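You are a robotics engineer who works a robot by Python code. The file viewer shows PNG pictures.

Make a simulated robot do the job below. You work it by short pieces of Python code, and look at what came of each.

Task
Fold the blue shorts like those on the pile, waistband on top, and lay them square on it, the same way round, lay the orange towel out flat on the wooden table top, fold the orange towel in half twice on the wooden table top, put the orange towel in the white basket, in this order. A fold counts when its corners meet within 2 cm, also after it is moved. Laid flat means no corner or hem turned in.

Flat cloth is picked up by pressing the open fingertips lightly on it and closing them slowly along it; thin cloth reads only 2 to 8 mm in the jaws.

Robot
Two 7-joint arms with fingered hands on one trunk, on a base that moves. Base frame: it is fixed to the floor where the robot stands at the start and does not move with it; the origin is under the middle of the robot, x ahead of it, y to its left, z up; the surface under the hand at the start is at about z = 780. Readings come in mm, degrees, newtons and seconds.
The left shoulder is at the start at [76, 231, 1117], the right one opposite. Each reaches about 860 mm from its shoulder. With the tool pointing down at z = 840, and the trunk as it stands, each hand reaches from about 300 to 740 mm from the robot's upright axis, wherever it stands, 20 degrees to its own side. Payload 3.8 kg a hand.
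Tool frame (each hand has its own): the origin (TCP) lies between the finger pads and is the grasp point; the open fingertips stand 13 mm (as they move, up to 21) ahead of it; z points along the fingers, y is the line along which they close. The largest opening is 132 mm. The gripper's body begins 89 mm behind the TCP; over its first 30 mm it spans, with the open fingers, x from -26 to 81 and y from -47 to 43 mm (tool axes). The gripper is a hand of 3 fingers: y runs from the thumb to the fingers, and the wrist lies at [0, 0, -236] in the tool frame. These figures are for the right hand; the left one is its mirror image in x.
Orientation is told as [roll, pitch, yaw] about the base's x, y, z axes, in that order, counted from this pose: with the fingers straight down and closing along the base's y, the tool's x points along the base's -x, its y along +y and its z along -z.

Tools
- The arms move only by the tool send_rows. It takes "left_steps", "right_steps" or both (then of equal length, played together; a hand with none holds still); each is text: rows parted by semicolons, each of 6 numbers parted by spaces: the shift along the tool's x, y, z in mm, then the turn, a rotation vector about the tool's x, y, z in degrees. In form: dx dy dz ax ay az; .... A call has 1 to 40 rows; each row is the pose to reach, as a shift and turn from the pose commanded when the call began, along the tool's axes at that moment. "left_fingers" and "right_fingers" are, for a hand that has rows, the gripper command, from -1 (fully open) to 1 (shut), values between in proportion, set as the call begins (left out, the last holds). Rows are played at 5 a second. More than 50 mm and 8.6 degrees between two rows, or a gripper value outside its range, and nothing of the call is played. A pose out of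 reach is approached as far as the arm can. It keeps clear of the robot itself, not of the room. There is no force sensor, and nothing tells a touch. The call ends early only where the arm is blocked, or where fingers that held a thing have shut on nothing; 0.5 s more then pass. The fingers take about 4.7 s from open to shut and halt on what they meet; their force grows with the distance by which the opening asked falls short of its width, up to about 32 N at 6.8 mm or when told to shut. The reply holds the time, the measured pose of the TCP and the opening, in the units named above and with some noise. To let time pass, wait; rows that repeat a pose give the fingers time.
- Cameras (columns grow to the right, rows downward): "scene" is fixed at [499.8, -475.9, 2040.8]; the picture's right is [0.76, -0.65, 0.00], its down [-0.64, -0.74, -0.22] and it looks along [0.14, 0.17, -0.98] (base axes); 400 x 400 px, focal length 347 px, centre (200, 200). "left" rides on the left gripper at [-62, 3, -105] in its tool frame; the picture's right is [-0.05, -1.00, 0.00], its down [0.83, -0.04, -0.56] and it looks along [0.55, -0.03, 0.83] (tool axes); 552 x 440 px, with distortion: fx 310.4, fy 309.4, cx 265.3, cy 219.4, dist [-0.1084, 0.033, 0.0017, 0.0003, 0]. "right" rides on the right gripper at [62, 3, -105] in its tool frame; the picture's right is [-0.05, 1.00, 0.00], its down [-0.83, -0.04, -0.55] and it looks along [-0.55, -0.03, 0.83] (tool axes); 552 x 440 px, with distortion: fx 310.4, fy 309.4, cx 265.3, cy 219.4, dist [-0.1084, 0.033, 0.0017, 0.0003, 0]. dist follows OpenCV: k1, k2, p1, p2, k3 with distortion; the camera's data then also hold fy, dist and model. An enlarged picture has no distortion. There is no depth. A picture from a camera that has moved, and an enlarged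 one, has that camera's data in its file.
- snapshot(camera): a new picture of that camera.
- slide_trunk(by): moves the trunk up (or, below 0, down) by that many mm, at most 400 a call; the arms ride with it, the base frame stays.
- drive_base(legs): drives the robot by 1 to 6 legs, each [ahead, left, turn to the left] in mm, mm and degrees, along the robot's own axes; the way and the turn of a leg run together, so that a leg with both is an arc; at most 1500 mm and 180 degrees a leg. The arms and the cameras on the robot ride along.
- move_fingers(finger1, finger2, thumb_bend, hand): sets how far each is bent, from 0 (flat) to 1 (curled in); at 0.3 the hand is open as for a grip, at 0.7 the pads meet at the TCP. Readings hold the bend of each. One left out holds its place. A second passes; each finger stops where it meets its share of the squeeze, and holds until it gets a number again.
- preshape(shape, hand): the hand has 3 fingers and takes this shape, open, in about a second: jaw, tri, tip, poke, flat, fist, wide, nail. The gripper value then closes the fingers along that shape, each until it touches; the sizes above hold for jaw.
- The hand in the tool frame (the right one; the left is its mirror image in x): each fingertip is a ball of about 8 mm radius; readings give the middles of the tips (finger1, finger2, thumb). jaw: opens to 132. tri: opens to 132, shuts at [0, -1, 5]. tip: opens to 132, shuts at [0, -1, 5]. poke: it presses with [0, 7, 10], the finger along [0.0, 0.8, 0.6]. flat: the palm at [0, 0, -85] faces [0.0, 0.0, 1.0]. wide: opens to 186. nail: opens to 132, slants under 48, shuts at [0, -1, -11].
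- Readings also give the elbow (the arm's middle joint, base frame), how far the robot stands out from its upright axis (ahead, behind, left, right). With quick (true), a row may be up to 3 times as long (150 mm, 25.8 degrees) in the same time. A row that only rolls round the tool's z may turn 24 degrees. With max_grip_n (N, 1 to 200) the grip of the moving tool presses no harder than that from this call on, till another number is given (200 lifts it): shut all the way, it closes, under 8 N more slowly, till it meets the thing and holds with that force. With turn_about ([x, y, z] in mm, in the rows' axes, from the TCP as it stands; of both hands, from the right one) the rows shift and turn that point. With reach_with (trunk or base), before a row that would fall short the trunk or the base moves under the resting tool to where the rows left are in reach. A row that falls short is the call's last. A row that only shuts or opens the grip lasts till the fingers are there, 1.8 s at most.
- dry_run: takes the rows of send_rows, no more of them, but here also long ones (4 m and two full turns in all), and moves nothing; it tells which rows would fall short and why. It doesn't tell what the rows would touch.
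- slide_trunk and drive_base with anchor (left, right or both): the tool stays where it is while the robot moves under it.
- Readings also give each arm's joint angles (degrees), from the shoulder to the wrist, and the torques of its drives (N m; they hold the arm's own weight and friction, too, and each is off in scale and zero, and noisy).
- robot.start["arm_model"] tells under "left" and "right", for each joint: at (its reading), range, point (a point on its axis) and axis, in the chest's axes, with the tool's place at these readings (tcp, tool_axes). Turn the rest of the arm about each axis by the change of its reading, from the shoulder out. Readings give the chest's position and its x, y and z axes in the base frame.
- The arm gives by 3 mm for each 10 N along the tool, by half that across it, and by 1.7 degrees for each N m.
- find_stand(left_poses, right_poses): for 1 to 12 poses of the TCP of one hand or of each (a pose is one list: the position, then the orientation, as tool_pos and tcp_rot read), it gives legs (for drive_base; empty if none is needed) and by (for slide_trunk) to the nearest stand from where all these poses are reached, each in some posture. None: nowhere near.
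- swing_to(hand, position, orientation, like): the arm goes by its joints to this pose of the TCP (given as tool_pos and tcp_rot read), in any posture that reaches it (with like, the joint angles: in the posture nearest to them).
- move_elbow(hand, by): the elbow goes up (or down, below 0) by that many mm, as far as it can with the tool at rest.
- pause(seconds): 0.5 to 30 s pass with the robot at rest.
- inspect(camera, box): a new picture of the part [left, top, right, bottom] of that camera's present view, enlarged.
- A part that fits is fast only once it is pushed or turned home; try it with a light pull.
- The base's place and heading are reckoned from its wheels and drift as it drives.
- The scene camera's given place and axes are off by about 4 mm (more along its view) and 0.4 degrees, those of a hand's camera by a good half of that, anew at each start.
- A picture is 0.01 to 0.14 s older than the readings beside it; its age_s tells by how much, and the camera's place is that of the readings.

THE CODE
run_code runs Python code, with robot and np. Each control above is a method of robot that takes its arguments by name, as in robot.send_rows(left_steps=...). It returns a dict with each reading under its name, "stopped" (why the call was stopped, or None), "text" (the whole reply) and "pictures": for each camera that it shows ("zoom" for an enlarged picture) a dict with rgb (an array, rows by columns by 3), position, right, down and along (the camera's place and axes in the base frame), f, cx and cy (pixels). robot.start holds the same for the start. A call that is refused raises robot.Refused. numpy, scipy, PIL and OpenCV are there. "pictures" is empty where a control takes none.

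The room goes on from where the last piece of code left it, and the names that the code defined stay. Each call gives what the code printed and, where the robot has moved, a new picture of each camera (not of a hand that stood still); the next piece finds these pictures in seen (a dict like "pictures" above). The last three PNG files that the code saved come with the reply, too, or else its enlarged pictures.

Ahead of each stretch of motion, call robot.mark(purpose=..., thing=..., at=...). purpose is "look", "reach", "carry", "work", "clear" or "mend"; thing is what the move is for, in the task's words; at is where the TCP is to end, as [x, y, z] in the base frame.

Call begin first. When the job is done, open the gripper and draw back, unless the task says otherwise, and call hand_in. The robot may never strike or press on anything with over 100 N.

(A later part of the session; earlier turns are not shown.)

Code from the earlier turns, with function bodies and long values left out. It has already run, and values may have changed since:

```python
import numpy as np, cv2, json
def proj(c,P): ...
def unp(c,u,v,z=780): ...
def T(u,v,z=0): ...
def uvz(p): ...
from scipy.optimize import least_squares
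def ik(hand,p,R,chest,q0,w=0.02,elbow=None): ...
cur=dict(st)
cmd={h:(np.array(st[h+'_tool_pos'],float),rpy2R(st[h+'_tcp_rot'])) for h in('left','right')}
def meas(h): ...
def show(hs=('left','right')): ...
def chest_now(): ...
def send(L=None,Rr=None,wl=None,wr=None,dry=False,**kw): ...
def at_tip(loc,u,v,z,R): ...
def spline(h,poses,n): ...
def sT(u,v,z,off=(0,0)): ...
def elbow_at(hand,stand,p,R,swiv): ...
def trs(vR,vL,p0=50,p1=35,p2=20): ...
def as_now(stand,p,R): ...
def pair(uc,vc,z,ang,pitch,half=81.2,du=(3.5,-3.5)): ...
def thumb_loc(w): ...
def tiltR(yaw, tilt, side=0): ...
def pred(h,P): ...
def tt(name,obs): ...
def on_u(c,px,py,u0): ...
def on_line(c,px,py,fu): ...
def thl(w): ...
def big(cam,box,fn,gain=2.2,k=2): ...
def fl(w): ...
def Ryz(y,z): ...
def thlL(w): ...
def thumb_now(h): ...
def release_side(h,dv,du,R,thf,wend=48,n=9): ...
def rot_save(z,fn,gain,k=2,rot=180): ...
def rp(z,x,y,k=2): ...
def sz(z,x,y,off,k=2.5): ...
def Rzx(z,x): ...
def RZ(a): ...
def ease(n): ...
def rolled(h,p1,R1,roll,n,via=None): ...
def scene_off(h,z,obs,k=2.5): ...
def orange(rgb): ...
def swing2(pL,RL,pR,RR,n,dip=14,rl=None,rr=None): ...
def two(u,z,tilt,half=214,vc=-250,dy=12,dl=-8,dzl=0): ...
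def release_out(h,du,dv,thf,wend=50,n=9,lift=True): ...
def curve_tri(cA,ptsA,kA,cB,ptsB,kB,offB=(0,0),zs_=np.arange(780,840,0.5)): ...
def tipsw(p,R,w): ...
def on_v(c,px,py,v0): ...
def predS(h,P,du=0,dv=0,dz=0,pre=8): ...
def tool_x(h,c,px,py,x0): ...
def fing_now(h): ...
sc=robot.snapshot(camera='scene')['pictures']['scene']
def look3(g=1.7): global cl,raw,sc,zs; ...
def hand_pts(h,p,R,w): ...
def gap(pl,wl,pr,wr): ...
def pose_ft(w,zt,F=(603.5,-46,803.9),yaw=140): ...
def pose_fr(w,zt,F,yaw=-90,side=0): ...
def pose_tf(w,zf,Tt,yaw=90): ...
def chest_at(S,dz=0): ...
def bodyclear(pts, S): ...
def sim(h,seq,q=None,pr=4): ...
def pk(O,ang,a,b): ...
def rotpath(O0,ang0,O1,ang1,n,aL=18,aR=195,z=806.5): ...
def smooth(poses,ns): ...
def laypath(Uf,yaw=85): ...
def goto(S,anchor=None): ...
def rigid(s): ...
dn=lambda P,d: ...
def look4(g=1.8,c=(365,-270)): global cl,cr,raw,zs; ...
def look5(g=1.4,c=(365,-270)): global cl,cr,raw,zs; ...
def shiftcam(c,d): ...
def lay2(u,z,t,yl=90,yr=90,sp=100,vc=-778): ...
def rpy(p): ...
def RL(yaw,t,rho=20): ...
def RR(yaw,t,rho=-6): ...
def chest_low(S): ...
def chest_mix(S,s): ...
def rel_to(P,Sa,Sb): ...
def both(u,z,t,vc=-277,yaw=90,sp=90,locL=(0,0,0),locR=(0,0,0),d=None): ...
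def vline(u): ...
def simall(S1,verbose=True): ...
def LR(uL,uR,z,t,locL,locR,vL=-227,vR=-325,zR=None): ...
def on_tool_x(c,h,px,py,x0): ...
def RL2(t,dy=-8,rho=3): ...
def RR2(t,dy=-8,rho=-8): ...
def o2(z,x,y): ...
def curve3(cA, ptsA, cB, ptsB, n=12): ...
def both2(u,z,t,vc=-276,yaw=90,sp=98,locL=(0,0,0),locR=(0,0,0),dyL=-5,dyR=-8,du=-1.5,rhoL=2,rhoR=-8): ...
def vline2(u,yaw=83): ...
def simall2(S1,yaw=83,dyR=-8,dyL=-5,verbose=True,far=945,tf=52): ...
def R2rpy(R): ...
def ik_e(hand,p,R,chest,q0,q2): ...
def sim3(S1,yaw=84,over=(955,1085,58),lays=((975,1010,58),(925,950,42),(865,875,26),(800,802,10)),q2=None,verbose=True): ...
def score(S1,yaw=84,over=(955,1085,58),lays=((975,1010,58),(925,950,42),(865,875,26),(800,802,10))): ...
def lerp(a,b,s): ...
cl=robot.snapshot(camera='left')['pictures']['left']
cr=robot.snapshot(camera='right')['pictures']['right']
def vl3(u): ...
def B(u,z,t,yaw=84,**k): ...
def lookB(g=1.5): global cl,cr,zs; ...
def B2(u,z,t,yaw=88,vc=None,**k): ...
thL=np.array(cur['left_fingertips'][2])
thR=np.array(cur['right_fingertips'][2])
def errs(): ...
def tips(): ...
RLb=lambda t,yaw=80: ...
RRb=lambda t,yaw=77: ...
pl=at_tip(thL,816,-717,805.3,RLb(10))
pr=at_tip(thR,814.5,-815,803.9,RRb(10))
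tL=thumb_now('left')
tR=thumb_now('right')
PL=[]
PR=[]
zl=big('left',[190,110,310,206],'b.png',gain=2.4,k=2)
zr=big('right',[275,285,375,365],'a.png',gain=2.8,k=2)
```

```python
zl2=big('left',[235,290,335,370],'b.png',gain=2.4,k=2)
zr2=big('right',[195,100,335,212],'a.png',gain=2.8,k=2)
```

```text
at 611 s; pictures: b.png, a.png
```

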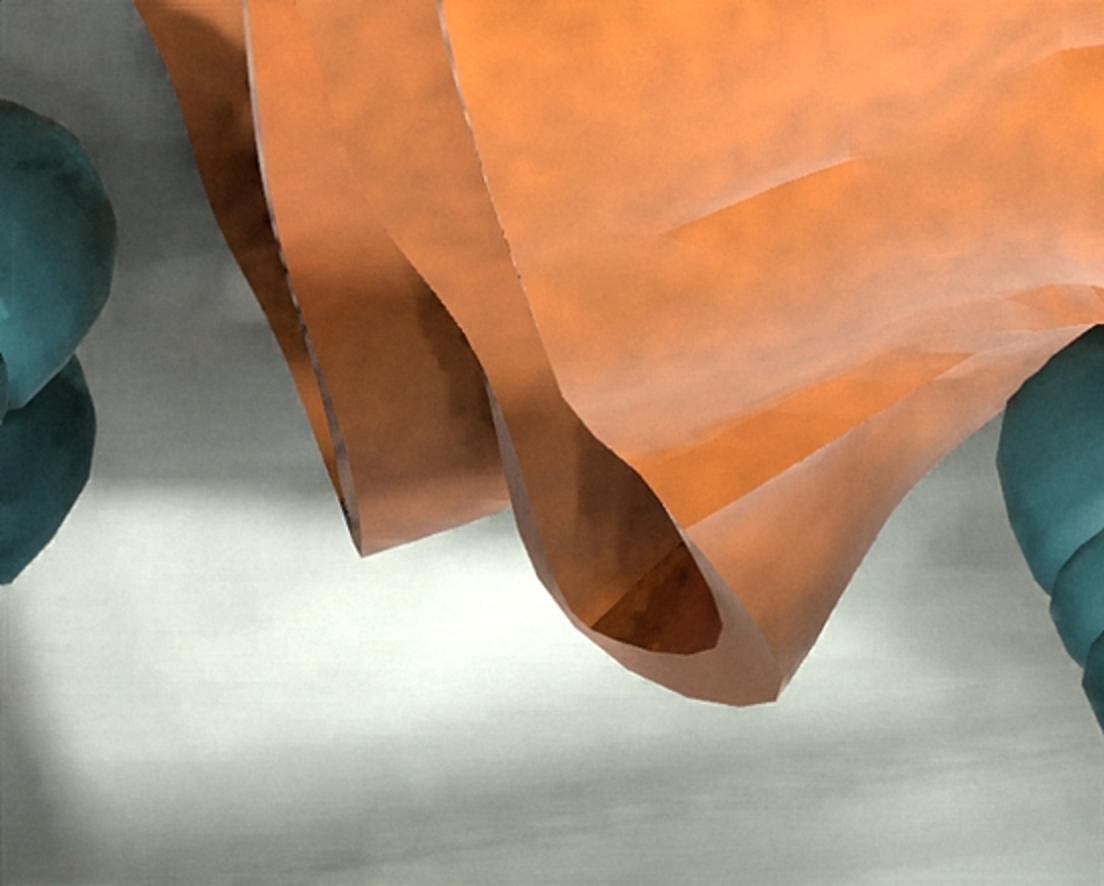

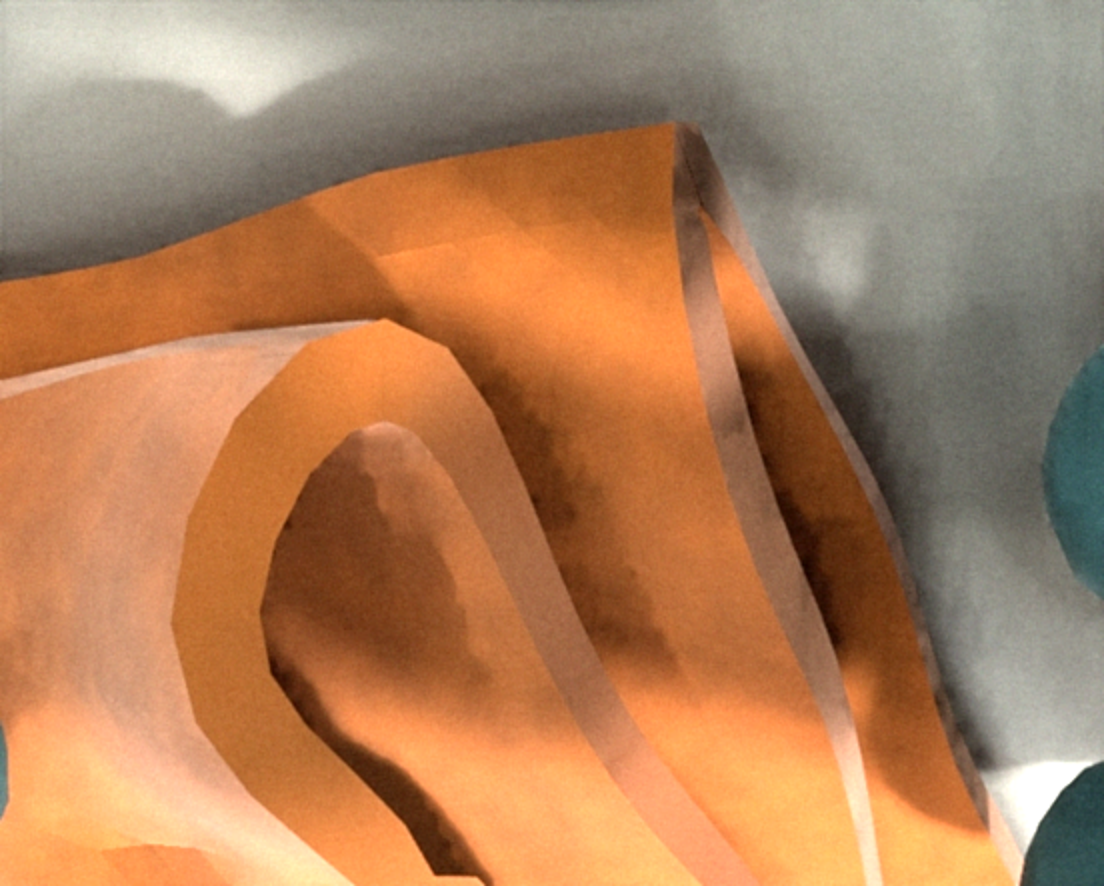

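```python
T1=tt('L1 top',[o2(zl,200,448),o2(zr,760,263)])
T3=tt('L3 top',[o2(zl,337,441),o2(zr,657,544)])
T4=tt('L4 top',[o2(zl,638,670),o2(zr,451,715)])
T4b=tt('L4 bot',[o2(zl,610,618),o2(zr,467,648)])
def mid(z,a,b,P):
    # mid-thickness point: midway ray at the depth of P minus 2 mm in z
    return uvz(unp(z,(a[0]+b[0])/4,(a[1]+b[1])/4,P[2]-2.1))
L1=mid(zl,(200,448),(203,410),T1);L3=mid(zl,(337,441),(317,376),T3);L4=(T4+T4b)/2
for z2 in (788,791,794): print('L2',uvz(unp(zl,562/2,196/2,z2)).round(1))
L2=uvz(unp(zl,562/2,196/2,L1[2]+4))
C=np.array([L1,L2,L3,L4]);print(C.round(1))
def dists(C):
    for i in range(len(C)):
        for j in range(i+1,len(C)): print('L%d-L%d plan %.1f 3d %.1f'%(i+1,j+1,np.linalg.norm((C[i]-C[j])[:2]),np.linalg.norm(C[i]-C[j])))
dists(C)
F1=tt('Flow',[o2(zl2,355,545),o2(zr2,688,135)]);F2=tt('Fup',[o2(zl2,680,675),o2(zr2,383,370)]);dists(np.array([F1,F2]))
```

```text
L1 top [ 761.9 -696.2  786.9] [1.7 1.7]
L3 top [ 769.7 -690.2  801.8] [1.5 1.5]
L4 top [ 780.8 -695.8  814.5] [0.9 0.9]
L4 bot [ 780.  -695.5  810.5] [1. 1.]
L2 [ 782.  -686.8  788. ]
L2 [ 781.9 -685.7  791. ]
L2 [ 781.9 -684.6  794. ]
[[ 763.6 -696.3  784.8]
 [ 782.  -686.5  788.8]
 [ 770.8 -689.8  799.7]
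 [ 780.4 -695.6  812.5]]
L1-L2 plan 20.8 3d 21.2
L1-L3 plan 9.7 3d 17.8
L1-L4 plan 16.8 3d 32.4
L2-L3 plan 11.6 3d 15.9
L2-L4 plan 9.3 3d 25.5
L3-L4 plan 11.2 3d 17.0
Flow [ 769.6 -832.9  789.1] [1.2 1.2]
Fup [ 786.3 -830.3  801.9] [3.3 3.3]
L1-L2 plan 16.8 3d 21.2
at 611 s; pictures: none, as the robot has not moved
```

```python
p0,Rc=cmd['left']
PL=[(p0+np.array([0,0,dz]),Rc) for dz in (5,14,22)]
robot.mark(purpose='clear',thing='orange towel',at=PL[-1][0].tolist())
r=send(L=PL);show(('left',))
lookB()
x,y=proj(cl,T(778,-692,798));zl=big('left',[x-60,y-48,x+60,y+48],'c.png',gain=2.4,k=2)
zr=big('right',[275,285,375,365],'a.png',gain=2.8,k=2)
```

```text
t 612.0 stopped None base [161.4, -447.2, -31.2] chest [191.8, -465.8, 1082.4]
left uvz [ 783.  -710.1  829.6] err [1.  0.5 1.8] 0.3 w 50.9 q [98.0, 10.0, -27.0, 50.0, 36.0, -103.0, -125.0] elb [ 627. -439.  992.]
   tips [[-11.9, 34.2, 6.3], [12.8, 33.4, 5.8], [-0.4, -35.3, 3.8]] tq [18.55, 2.22, 3.41, 5.36, -0.1, -0.01, 0.1]
at 612 s; pictures: scene, left, b.png, c.png, a.png
```

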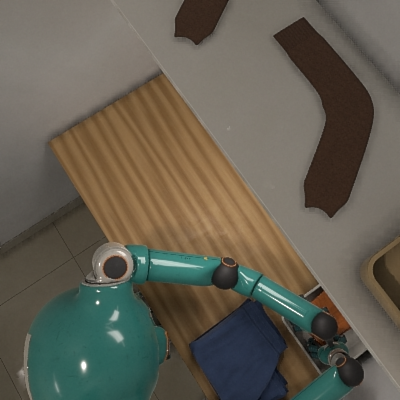

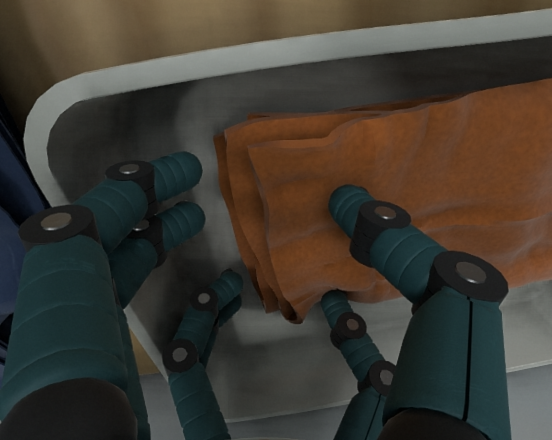

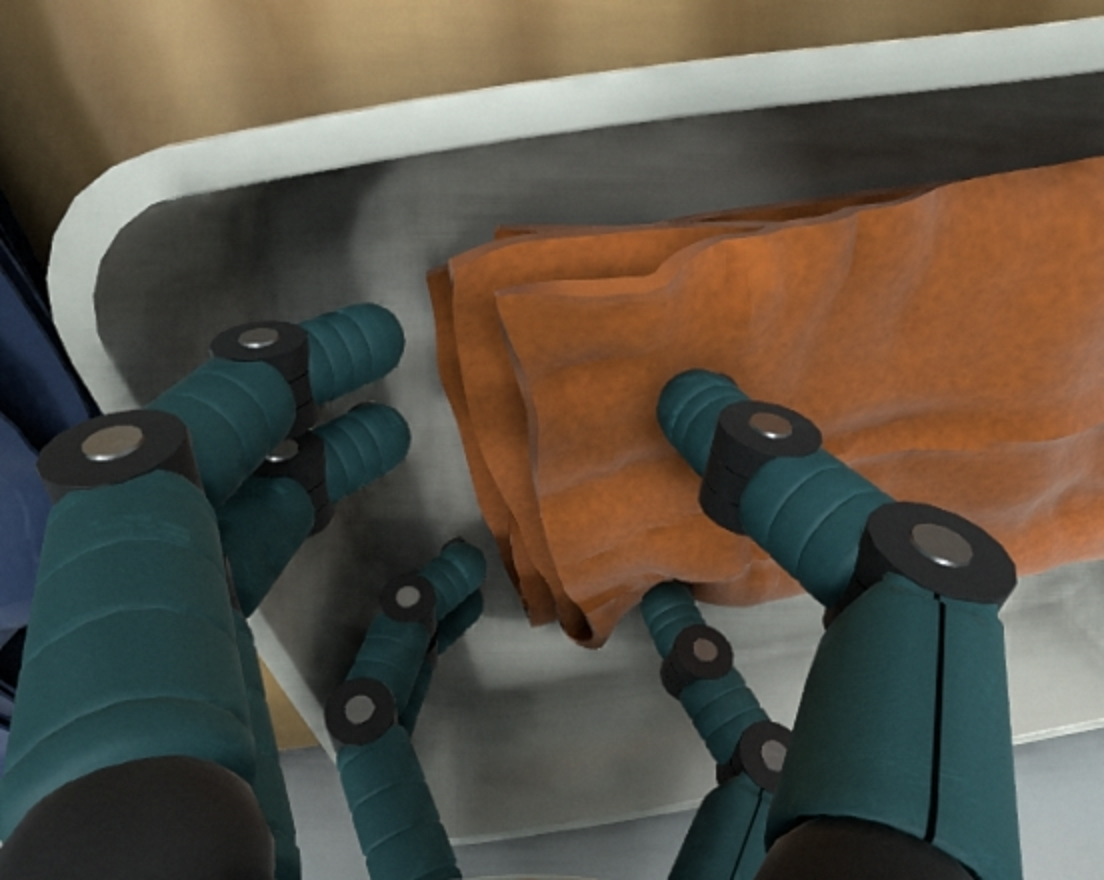

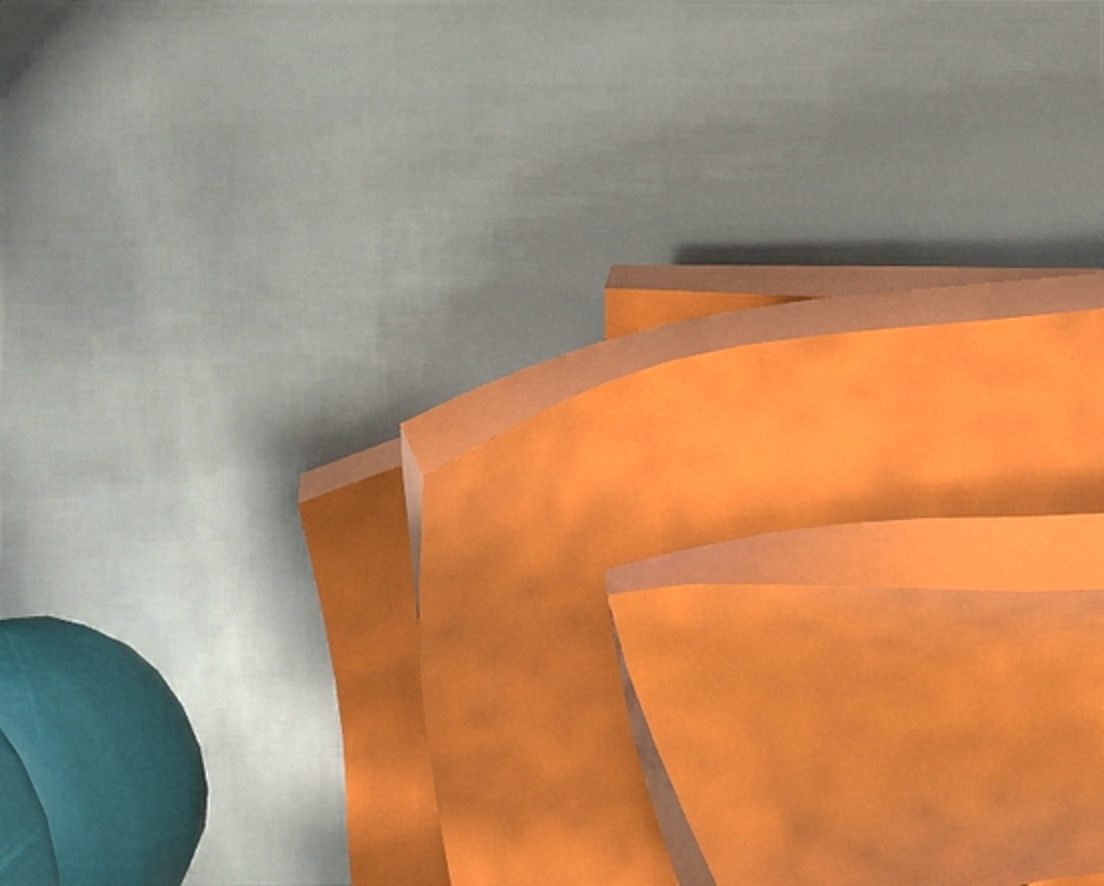

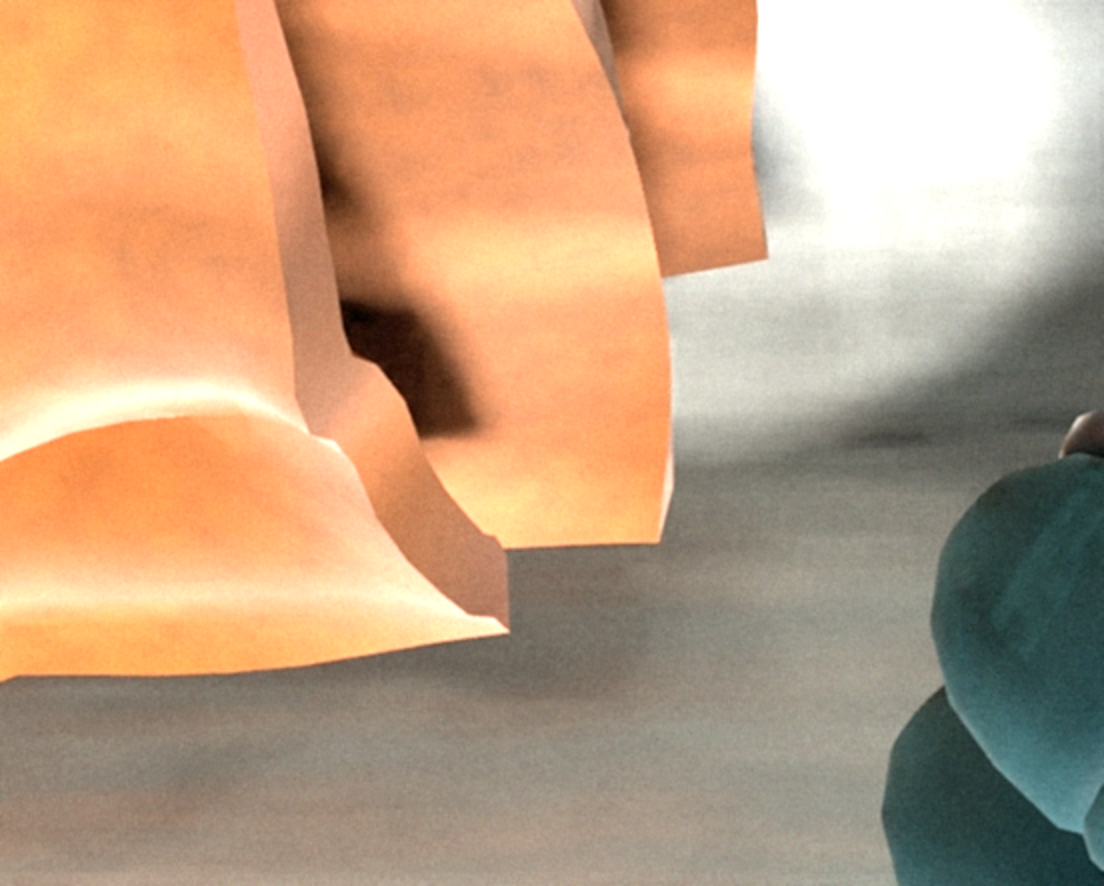

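```python
T1=tt('L1 top',[o2(zl,299,504),o2(zr,767,259)])
T3=tt('L3 top',[o2(zl,423,477),o2(zr,659,541)])
T4=tt('L4 top',[o2(zl,608,596),o2(zr,508,633)])
L1=mid(zl,(299,504),(300,475),T1);L3=mid(zl,(423,477),(401,425),T3);L4=mid(zl,(608,596),(606,572),T4)
for z2 in (788,791,794): print('L2',uvz(unp(zl,607/2,277/2,z2)).round(1))
L2=uvz(unp(zl,607/2,277/2,L1[2]+4.5))
C=np.array([L1,L2,L3,L4]);print(C.round(1));dists(C)
print('L2 shadow corner',uvz(unp(zl,676/2,248/2,782.5)).round(1))
zs_=big('left',[230,60,430,160],'a.png',gain=2.4,k=2)
zs2_=big('left',[380,40,552,160],'b.png',gain=2.4,k=2)
```

```text
L1 top [ 761.6 -696.4  786.9] [1.9 1.9]
L3 top [ 769.7 -690.4  801.8] [1.6 1.6]
L4 top [ 777.9 -694.6  809.4] [1.2 1.2]
L2 [ 781.7 -686.8  788. ]
L2 [ 781.6 -685.9  791. ]
L2 [ 781.6 -685.   794. ]
[[ 763.4 -696.5  784.8]
 [ 781.6 -686.4  789.3]
 [ 770.9 -690.   799.7]
 [ 779.2 -695.1  807.3]]
L1-L2 plan 20.8 3d 21.3
L1-L3 plan 9.9 3d 17.9
L1-L4 plan 15.8 3d 27.5
L2-L3 plan 11.4 3d 15.4
L2-L4 plan 9.0 3d 20.1
L3-L4 plan 9.8 3d 12.3
L2 shadow corner [ 785.6 -687.6  782.5]
at 612 s; pictures: a.png, b.png
```

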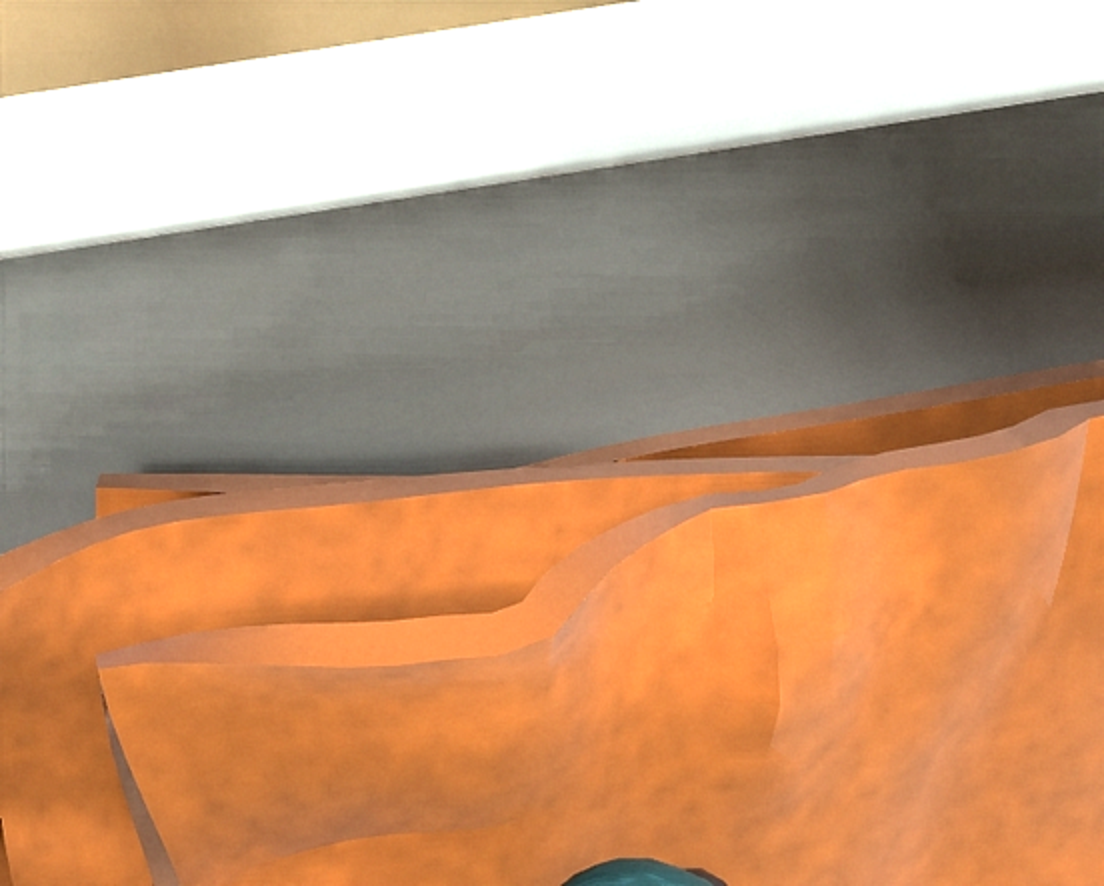

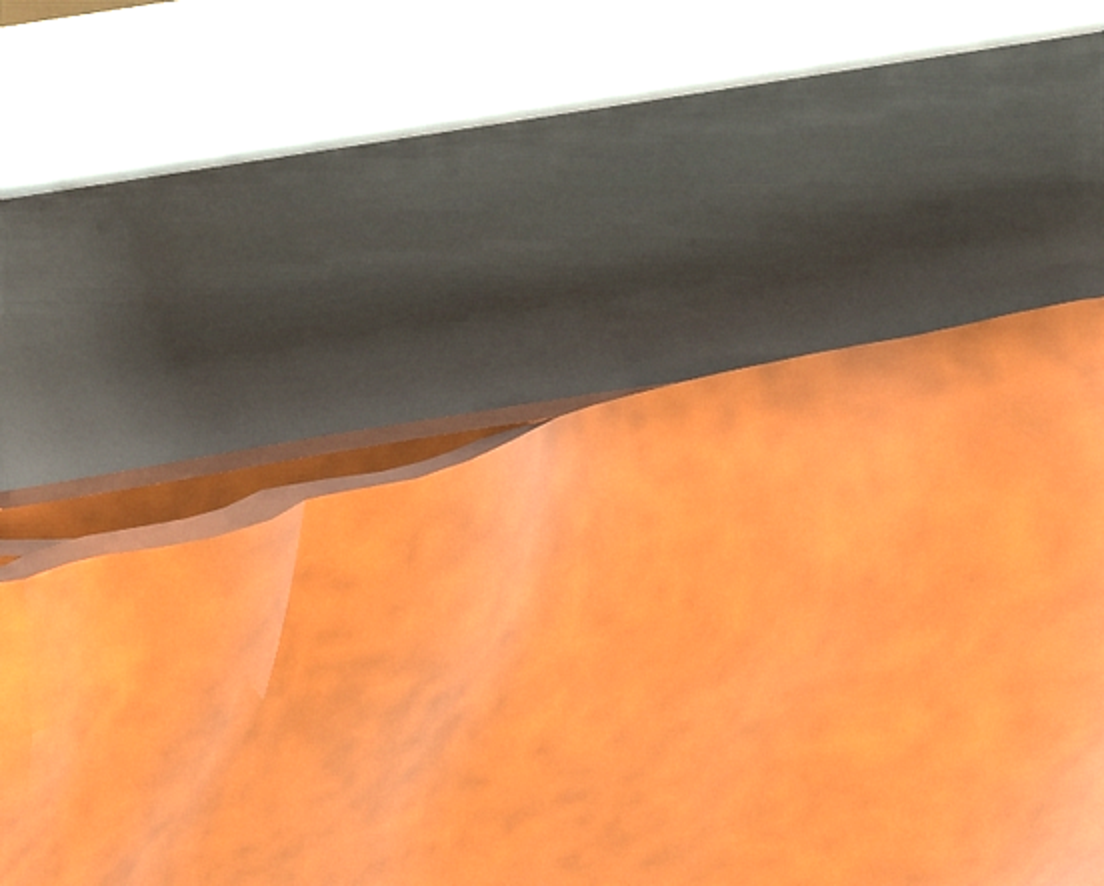

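```python
print(uvz(zs_['position']))
print('L1 edge (top)',[uvz(unp(zs_,x/2,y/2,787)).round(1).tolist()[:2] for x,y in ((640,458),(800,428),(950,402),(1100,376))],[uvz(unp(zs2_,x/2,y/2,787)).round(1).tolist()[:2] for x,y in ((300,458),(550,418))])
print('L2 edge (top)',[uvz(unp(zs_,x/2,y/2,791.5)).round(1).tolist()[:2] for x,y in ((97,489),(220,493))])
for z in (796,801):
    print('L3 edge (top)',z,[uvz(unp(zs_,x/2,y/2,z)).round(1).tolist()[:2] for x,y in ((0,590),(120,533),(240,513),(420,494),(620,477),(810,472))])
for z in (802,808,814):
    print('L4 edge (top)',z,[uvz(unp(zs_,x/2,y/2,z)).round(1).tolist()[:2] for x,y in ((100,667),(330,668),(550,640),(630,555),(720,507),(860,478),(1000,450),(1090,417))],[uvz(unp(zs2_,x/2,y/2,z)).round(1).tolist()[:2] for x,y in ((555,420),(800,357),(1100,297))])
x,y=proj(sc,T(835,-690,800));zs=big('scene',[x-22,y-22,x+22,y+22],'c.png',gain=2.2,k=2.5)
zr4=big('right',[80,300,330,400],'a.png',gain=2.4,k=2)
```

```text
[ 779.76353845 -642.65936864  930.4       ]
L1 edge (top) [[830.0, -692.6], [844.6, -692.2], [858.3, -692.0], [872.0, -691.8]] [[870.6, -691.9], [892.1, -691.9]]
L2 edge (top) [[781.5, -686.4], [791.8, -688.4]]
L3 edge (top) 796 [[772.0, -692.1], [782.8, -688.9], [792.9, -688.8], [808.1, -689.6], [825.2, -690.8], [841.8, -693.0]]
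L3 edge (top) 801 [[772.3, -690.2], [782.6, -687.2], [792.4, -687.1], [807.1, -687.8], [823.5, -689.0], [839.5, -691.1]]
L4 edge (top) 802 [[779.3, -697.7], [798.6, -701.1], [817.6, -701.7], [824.3, -695.3], [831.7, -692.5], [843.4, -691.9], [855.0, -691.4], [862.2, -689.9]] [[880.8, -686.9], [899.1, -685.1], [921.8, -684.2]]
L4 edge (top) 808 [[779.3, -695.1], [797.7, -698.3], [815.8, -699.0], [822.2, -692.9], [829.3, -690.1], [840.4, -689.6], [851.5, -689.1], [858.3, -687.7]] [[876.1, -684.9], [893.5, -683.1], [915.2, -682.3]]
L4 edge (top) 814 [[779.4, -692.6], [796.8, -695.6], [814.1, -696.2], [820.1, -690.4], [826.8, -687.8], [837.4, -687.3], [848.0, -686.9], [854.5, -685.5]] [[871.4, -682.8], [888.0, -681.2], [908.6, -680.3]]
at 612 s; pictures: c.png, a.png
```

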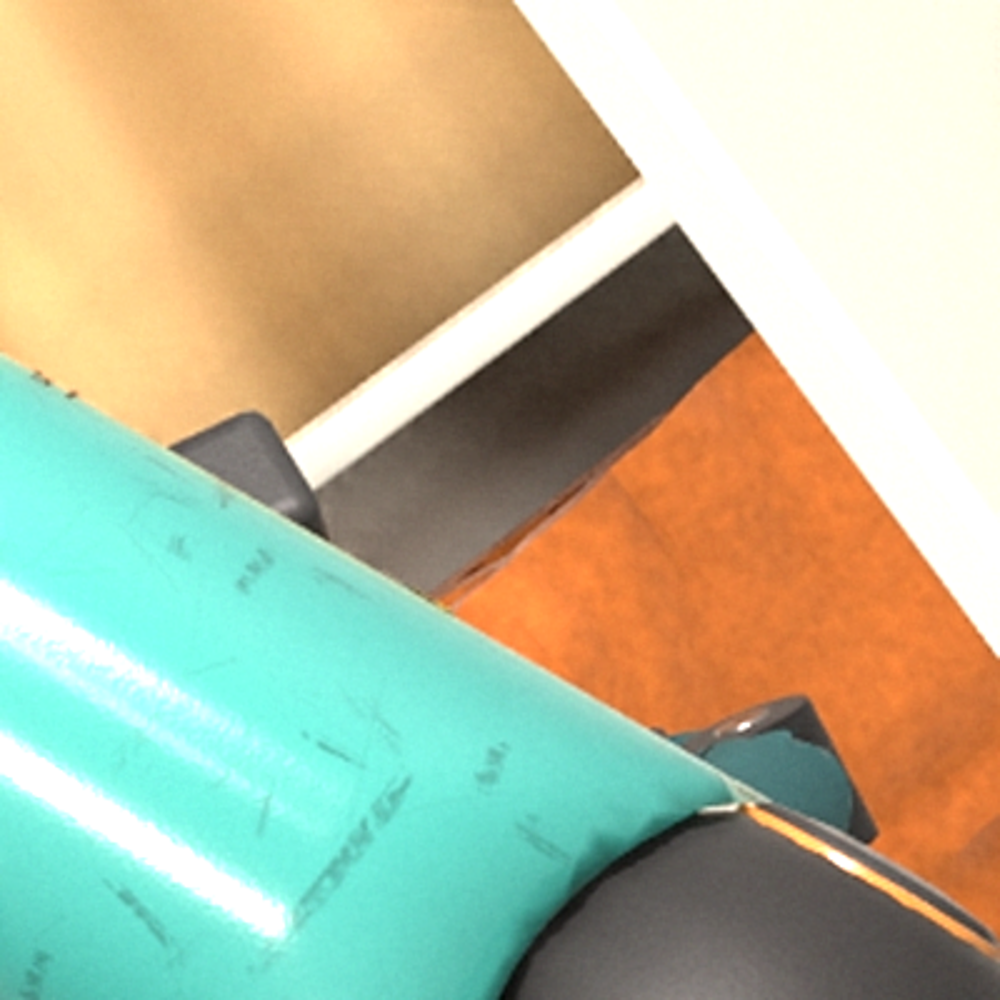

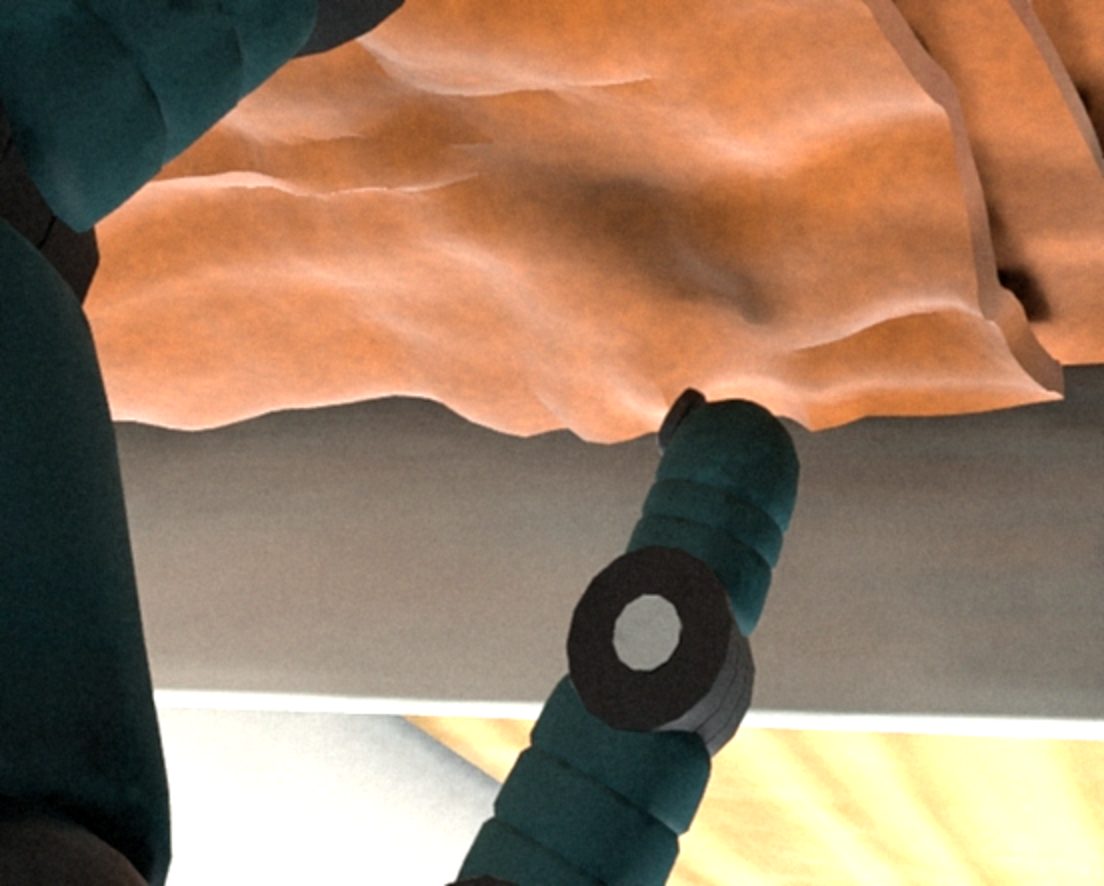

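```python
A=[(100,667),(330,668),(550,640),(630,555),(720,507),(860,478),(1000,450),(1090,417)]
Bp=[(1062,398),(960,414),(860,420),(812,430),(660,436),(600,442),(570,430),(520,436),(440,402),(400,396),(300,408),(190,430),(112,420)]
curve3(zs_,A,zr4,Bp)
curve3(zs2_,[(555,420),(800,357),(1100,297)],zr4,Bp)
```

```text
(100, 667) [([779.0, -694.0, 810.0], [1045.0, 401.0], np.float64(0.0))]
(330, 668) [([797.0, -696.0, 812.0], [927.0, 416.0], np.float64(0.3))]
(550, 640) [([814.0, -696.0, 814.0], [812.0, 430.0], np.float64(0.1))]
(630, 555) [([821.0, -692.0, 811.0], [774.0, 432.0], np.float64(0.4))]
(720, 507) [([829.0, -689.0, 810.0], [736.0, 433.0], np.float64(0.3))]
(860, 478) [([840.0, -689.0, 810.0], [673.0, 436.0], np.float64(0.3))]
(1000, 450) [([850.0, -688.0, 810.0], [615.0, 440.0], np.float64(0.1))]
(1090, 417) [([858.0, -687.0, 809.0], [578.0, 433.0], np.float64(0.0))]
(555, 420) [([878.0, -686.0, 805.0], [480.0, 419.0], np.float64(0.2))]
(800, 357) [([901.0, -686.0, 800.0], [375.0, 399.0], np.float64(0.1))]
(1100, 297) [([923.0, -685.0, 801.0], [272.0, 414.0], np.float64(0.2))]
at 612 s; pictures: none, as the robot has not moved
```

```python
EL=np.array([1.0,0.5,1.7])   # measured minus commanded, left
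def two_tip(locA,A,locB,Bp,rho):
    # pose with tip A at A and tip B as near to Bp as possible (measured coordinates)
    A=np.array(A,float)-EL;Bp=np.array(Bp,float)-EL
    def f(x):
        R=RL(x[0],x[1],rho);return uvz(T(*A)+R@(np.array(locB)-np.array(locA)))-Bp
    s=least_squares(f,[94,3]);R=RL(s.x[0],s.x[1],rho)
    return at_tip(locA,*A,R),s.x,s.fun
f1=np.array([-12,37,5.8]);f2=np.array([12,74,5]);thb=np.array([0,-70.4,4])
seq=[((785,-677,826),(893,-688.5,842)),((785,-676,801.5),(893,-688.5,816)),((785,-682.5,801),(893,-688.5,812)),((785,-684.5,795.5),(893,-688.5,798))]
q=np.array(cur['left_joint angles'],float);poses=[]
for A,Bp in seq:
    P,x,e=two_tip(f1,A,thb,Bp,-3);poses.append(P)
    q,err,pts=ik('left',*P,chest_now(),q,w=0.03)
    print(uvz(P[0]).round(),x.round(1),e.round(1),q.round(),round(err,1),'inner',uvz(P[0]+P[1]@f2).round(),'cam',uvz(P[0]+P[1]@np.array([-62,3,-105])).round(),'elb',uvz(pts[3]).round(),gap(P,110,cmd['right'],52))
r=send(L=poses,dry=True)
# check of the camera against the told tip
cl=robot.snapshot(camera='left')['pictures']['left'];p,R=meas('left')
zt=big('left',[150,130,230,194],'a.png',gain=2.4,k=2)
print(proj(zt,p+R@np.array(cur['left_fingertips'][0]))*2,zt['f']*2*8/np.linalg.norm(p+R@np.array(cur['left_fingertips'][0])-zt['position']))
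```

```text
[ 820. -690.  834.] [90.4  7.8] [-1.7  0.2 -0.2] [ 104.    9.  -28.   35.   33. -101. -121.] 0.0 inner [ 748. -702.  819.] cam [ 802. -633.  941.] elb [ 624. -455. 1029.] 12.8
[ 820. -689.  809.] [89.9  7. ] [-1.6  0.2 -0.2] [ 103.    8.  -28.   32.   33.  -98. -122.] 0.0 inner [ 747. -700.  795.] cam [ 804. -632.  916.] elb [ 621. -456. 1021.] 9.0
[ 821. -693.  808.] [93.3  5.2] [-0.6  0.  -0.1] [ 109.    5.  -27.   17.   34.  -92. -123.] 0.1 inner [ 749. -709.  795.] cam [ 805. -638.  915.] elb [ 607. -478. 1053.] 11.0
[ 822. -694.  799.] [94.3  0.7] [-0.  0. -0.] [ 111.    5.  -29.   11.   40.  -90. -125.] 10.4 inner [ 749. -712.  793.] cam [ 813. -639.  907.] elb [ 605. -482. 1062.] 20.0
left hand would fall short: row 4 (row 4: the arm is stretched; short by 7.0 mm and 4.0 degrees; the last pose is in reach with the trunk moved by -50.0 mm; with reach_with the robot looks for a place from which the rows are in reach)
left fingertips at the last pose, as now bent (base frame): [[706.0, -769.0, 795.0], [705.0, -793.0, 794.0], [774.0, -784.0, 797.0]]
[426.63361231 497.68805284] 264.27734718490433
at 612 s; pictures: scene, a.png
```

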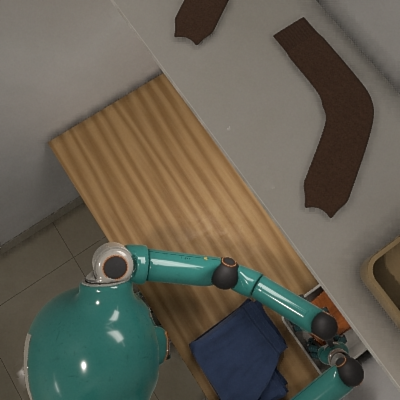

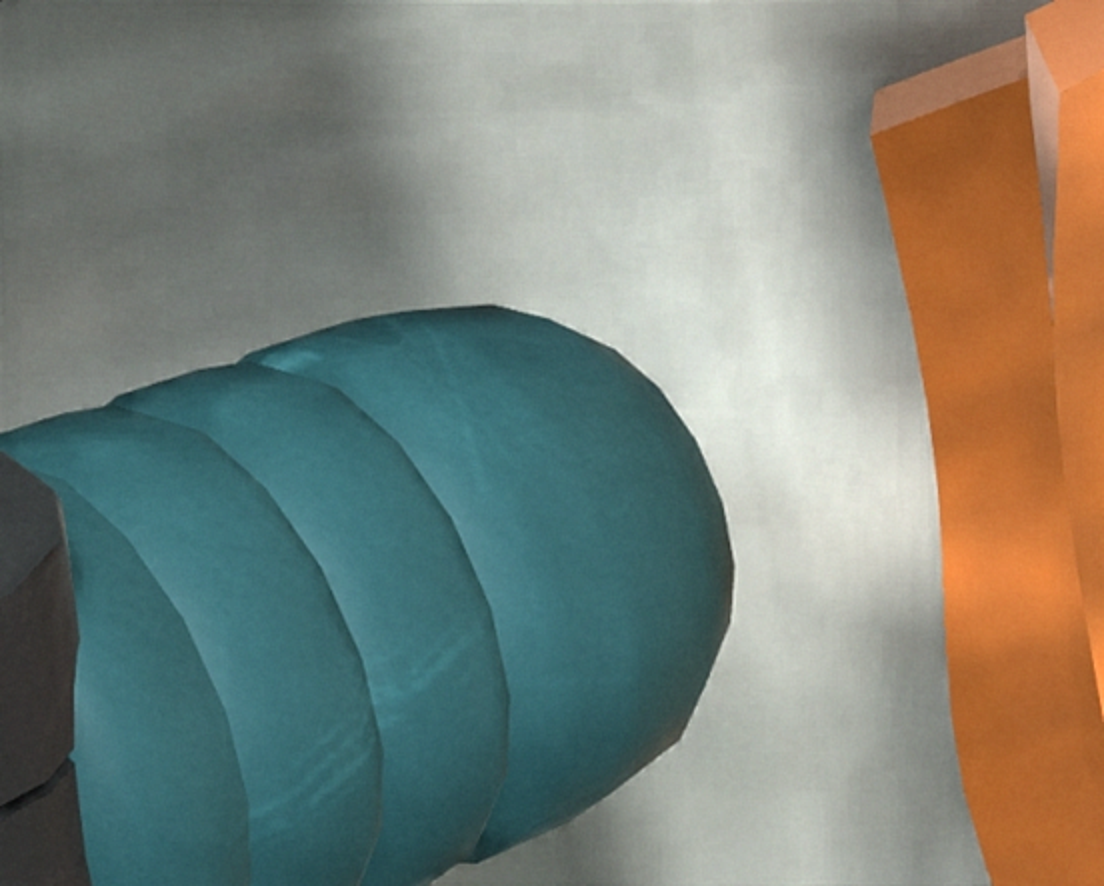

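```python
p0,Rc=cmd['right']
PR=[(p0+T(du,0,dz),Rc) for du,dz in ((0,2.2),(-2.5,3),(-5,3.2),(-7,3.5),(-7,10),(-6,23))]
robot.mark(purpose='work',thing='orange towel',at=PR[-1][0].tolist())
r=send(Rr=PR);show(('right',))
lookB()
x,y=proj(cl,T(778,-830,796));zl2=big('left',[x-50,y-40,x+50,y+40],'b.png',gain=2.4,k=2)
x,y=proj(cr,T(778,-826,796));zr2=big('right',[x-70,y-56,x+70,y+56],'c.png',gain=2.8,k=2)
```

```text
t 613.8 stopped None base [161.4, -447.1, -31.2] chest [191.8, -465.9, 1082.4]
right uvz [ 773.6 -806.8  829.2] err [-0.6  0.9  2.5] 0.3 w 52.6 q [94.0, 31.0, -36.0, 55.0, 61.0, -96.0, -159.0] elb [ 449. -847. 1003.]
   tips [[12.7, 33.8, 4.0], [-12.3, 34.3, 5.1], [0.0, -35.2, 4.2]] tq [21.95, 4.08, 3.85, 2.53, 0.15, 0.12, -0.09]
at 614 s; pictures: scene, right, a.png, b.png, c.png
```

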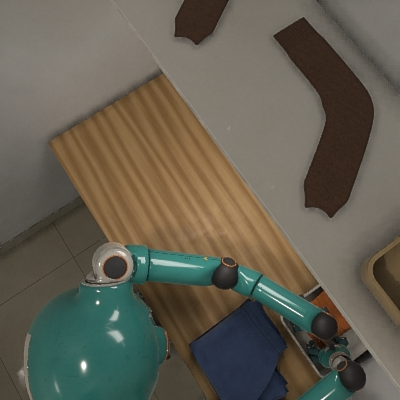

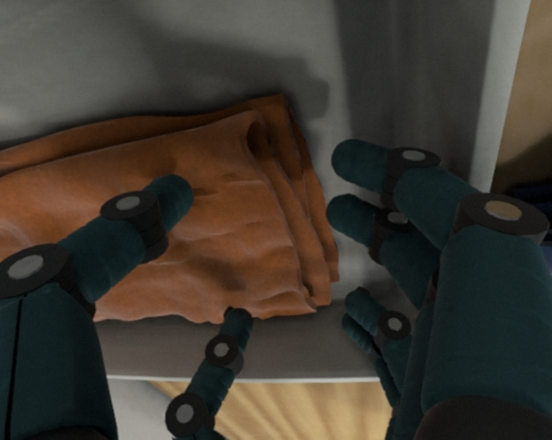

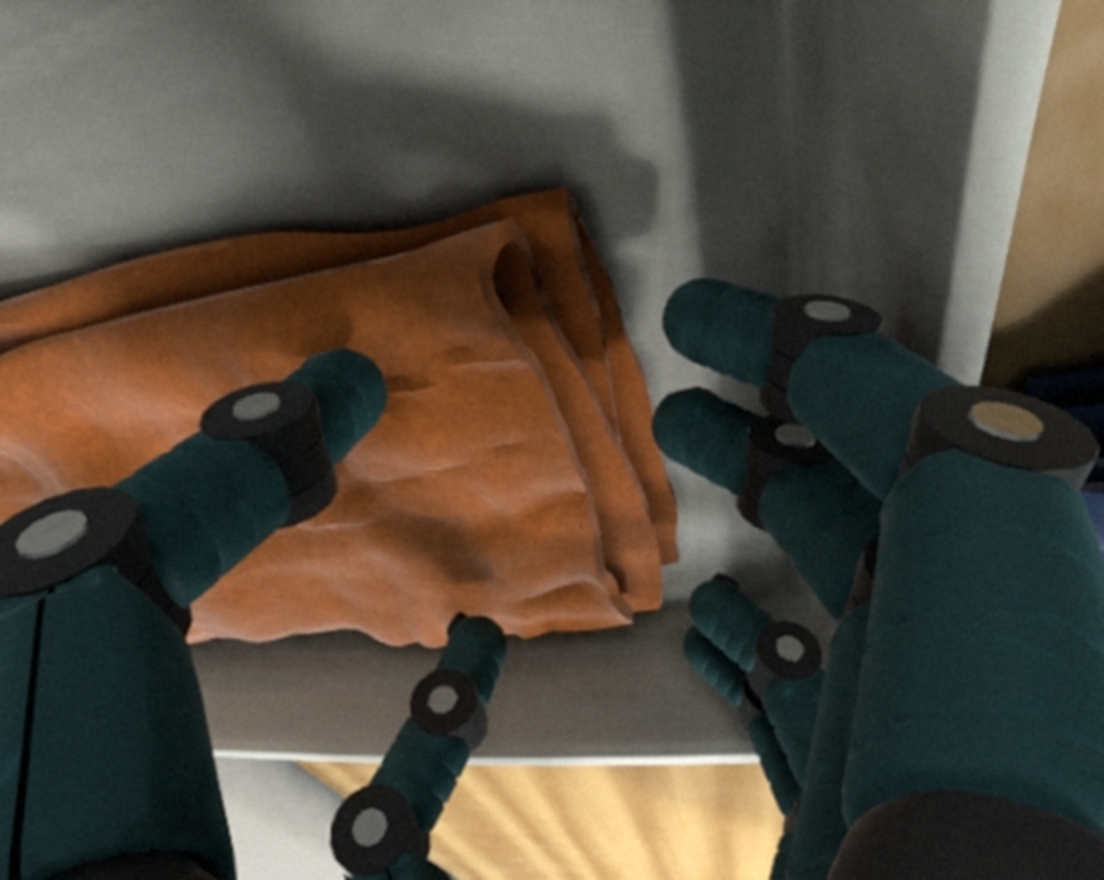

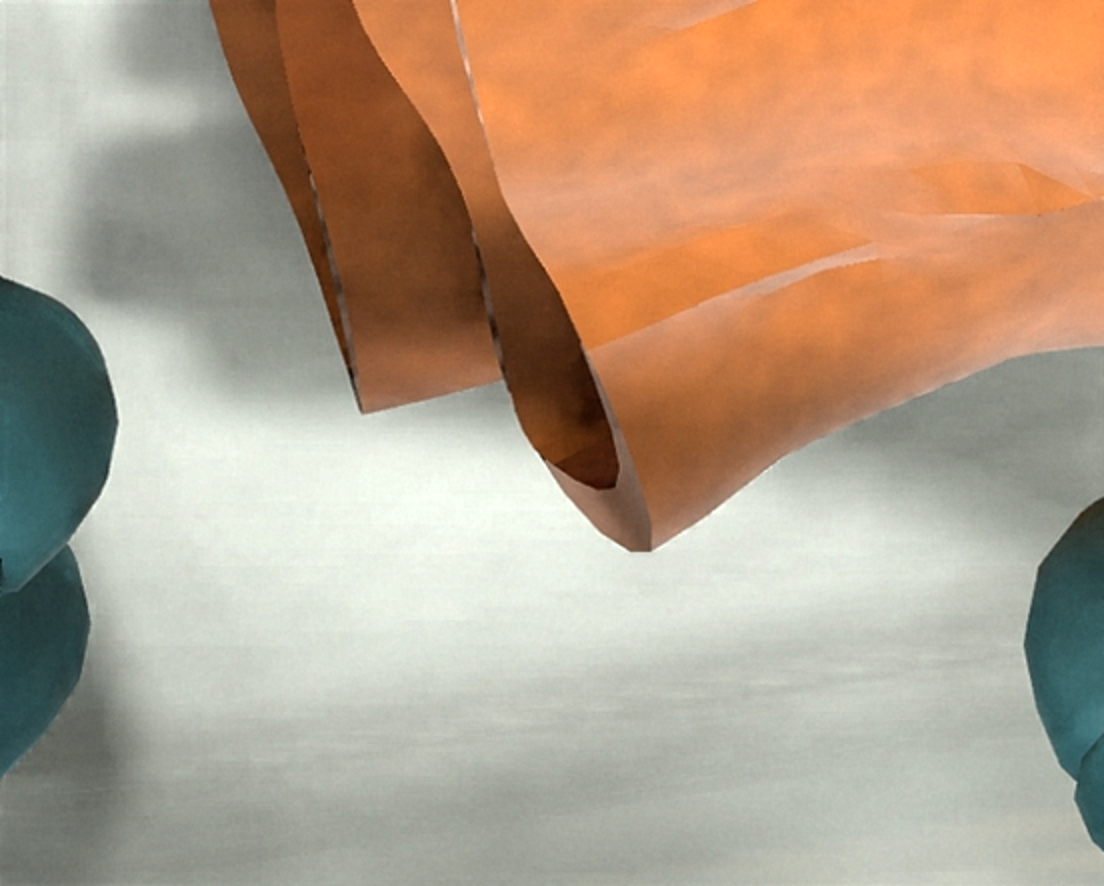

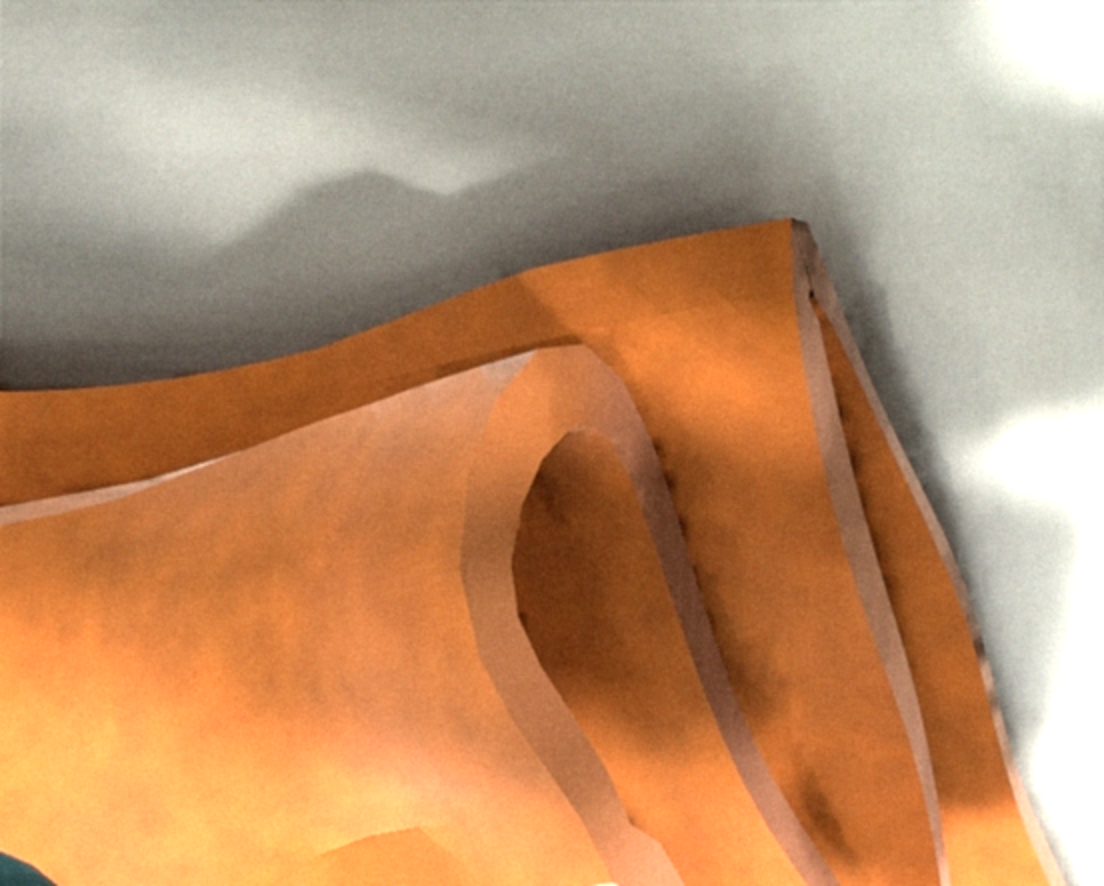

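```python
F1=tt('Flow',[o2(zl2,358,402),o2(zr2,803,240)]);F2=tt('Fup',[o2(zl2,615,515),o2(zr2,572,388)]);dists(np.array([F1,F2]))
def corners_pics():
    global zl,zr,cl,cr
    cl=robot.snapshot(camera='left')['pictures']['left'];cr=robot.snapshot(camera='right')['pictures']['right']
    x,y=proj(cl,T(776,-692,798));zl=big('left',[x-60,y-48,x+60,y+48],'b.png',gain=2.4,k=2)
    x,y=proj(cr,T(774,-694,798));zr=big('right',[x-46,y-37,x+46,y+37],'a.png',gain=2.8,k=2)
corners_pics()
```

```text
Flow [ 763.6 -832.1  788.2] [1.3 1.3]
Fup [ 778.  -831.5  800.1] [3.1 3.1]
L1-L2 plan 14.4 3d 18.7
at 614 s; pictures: b.png, a.png
```

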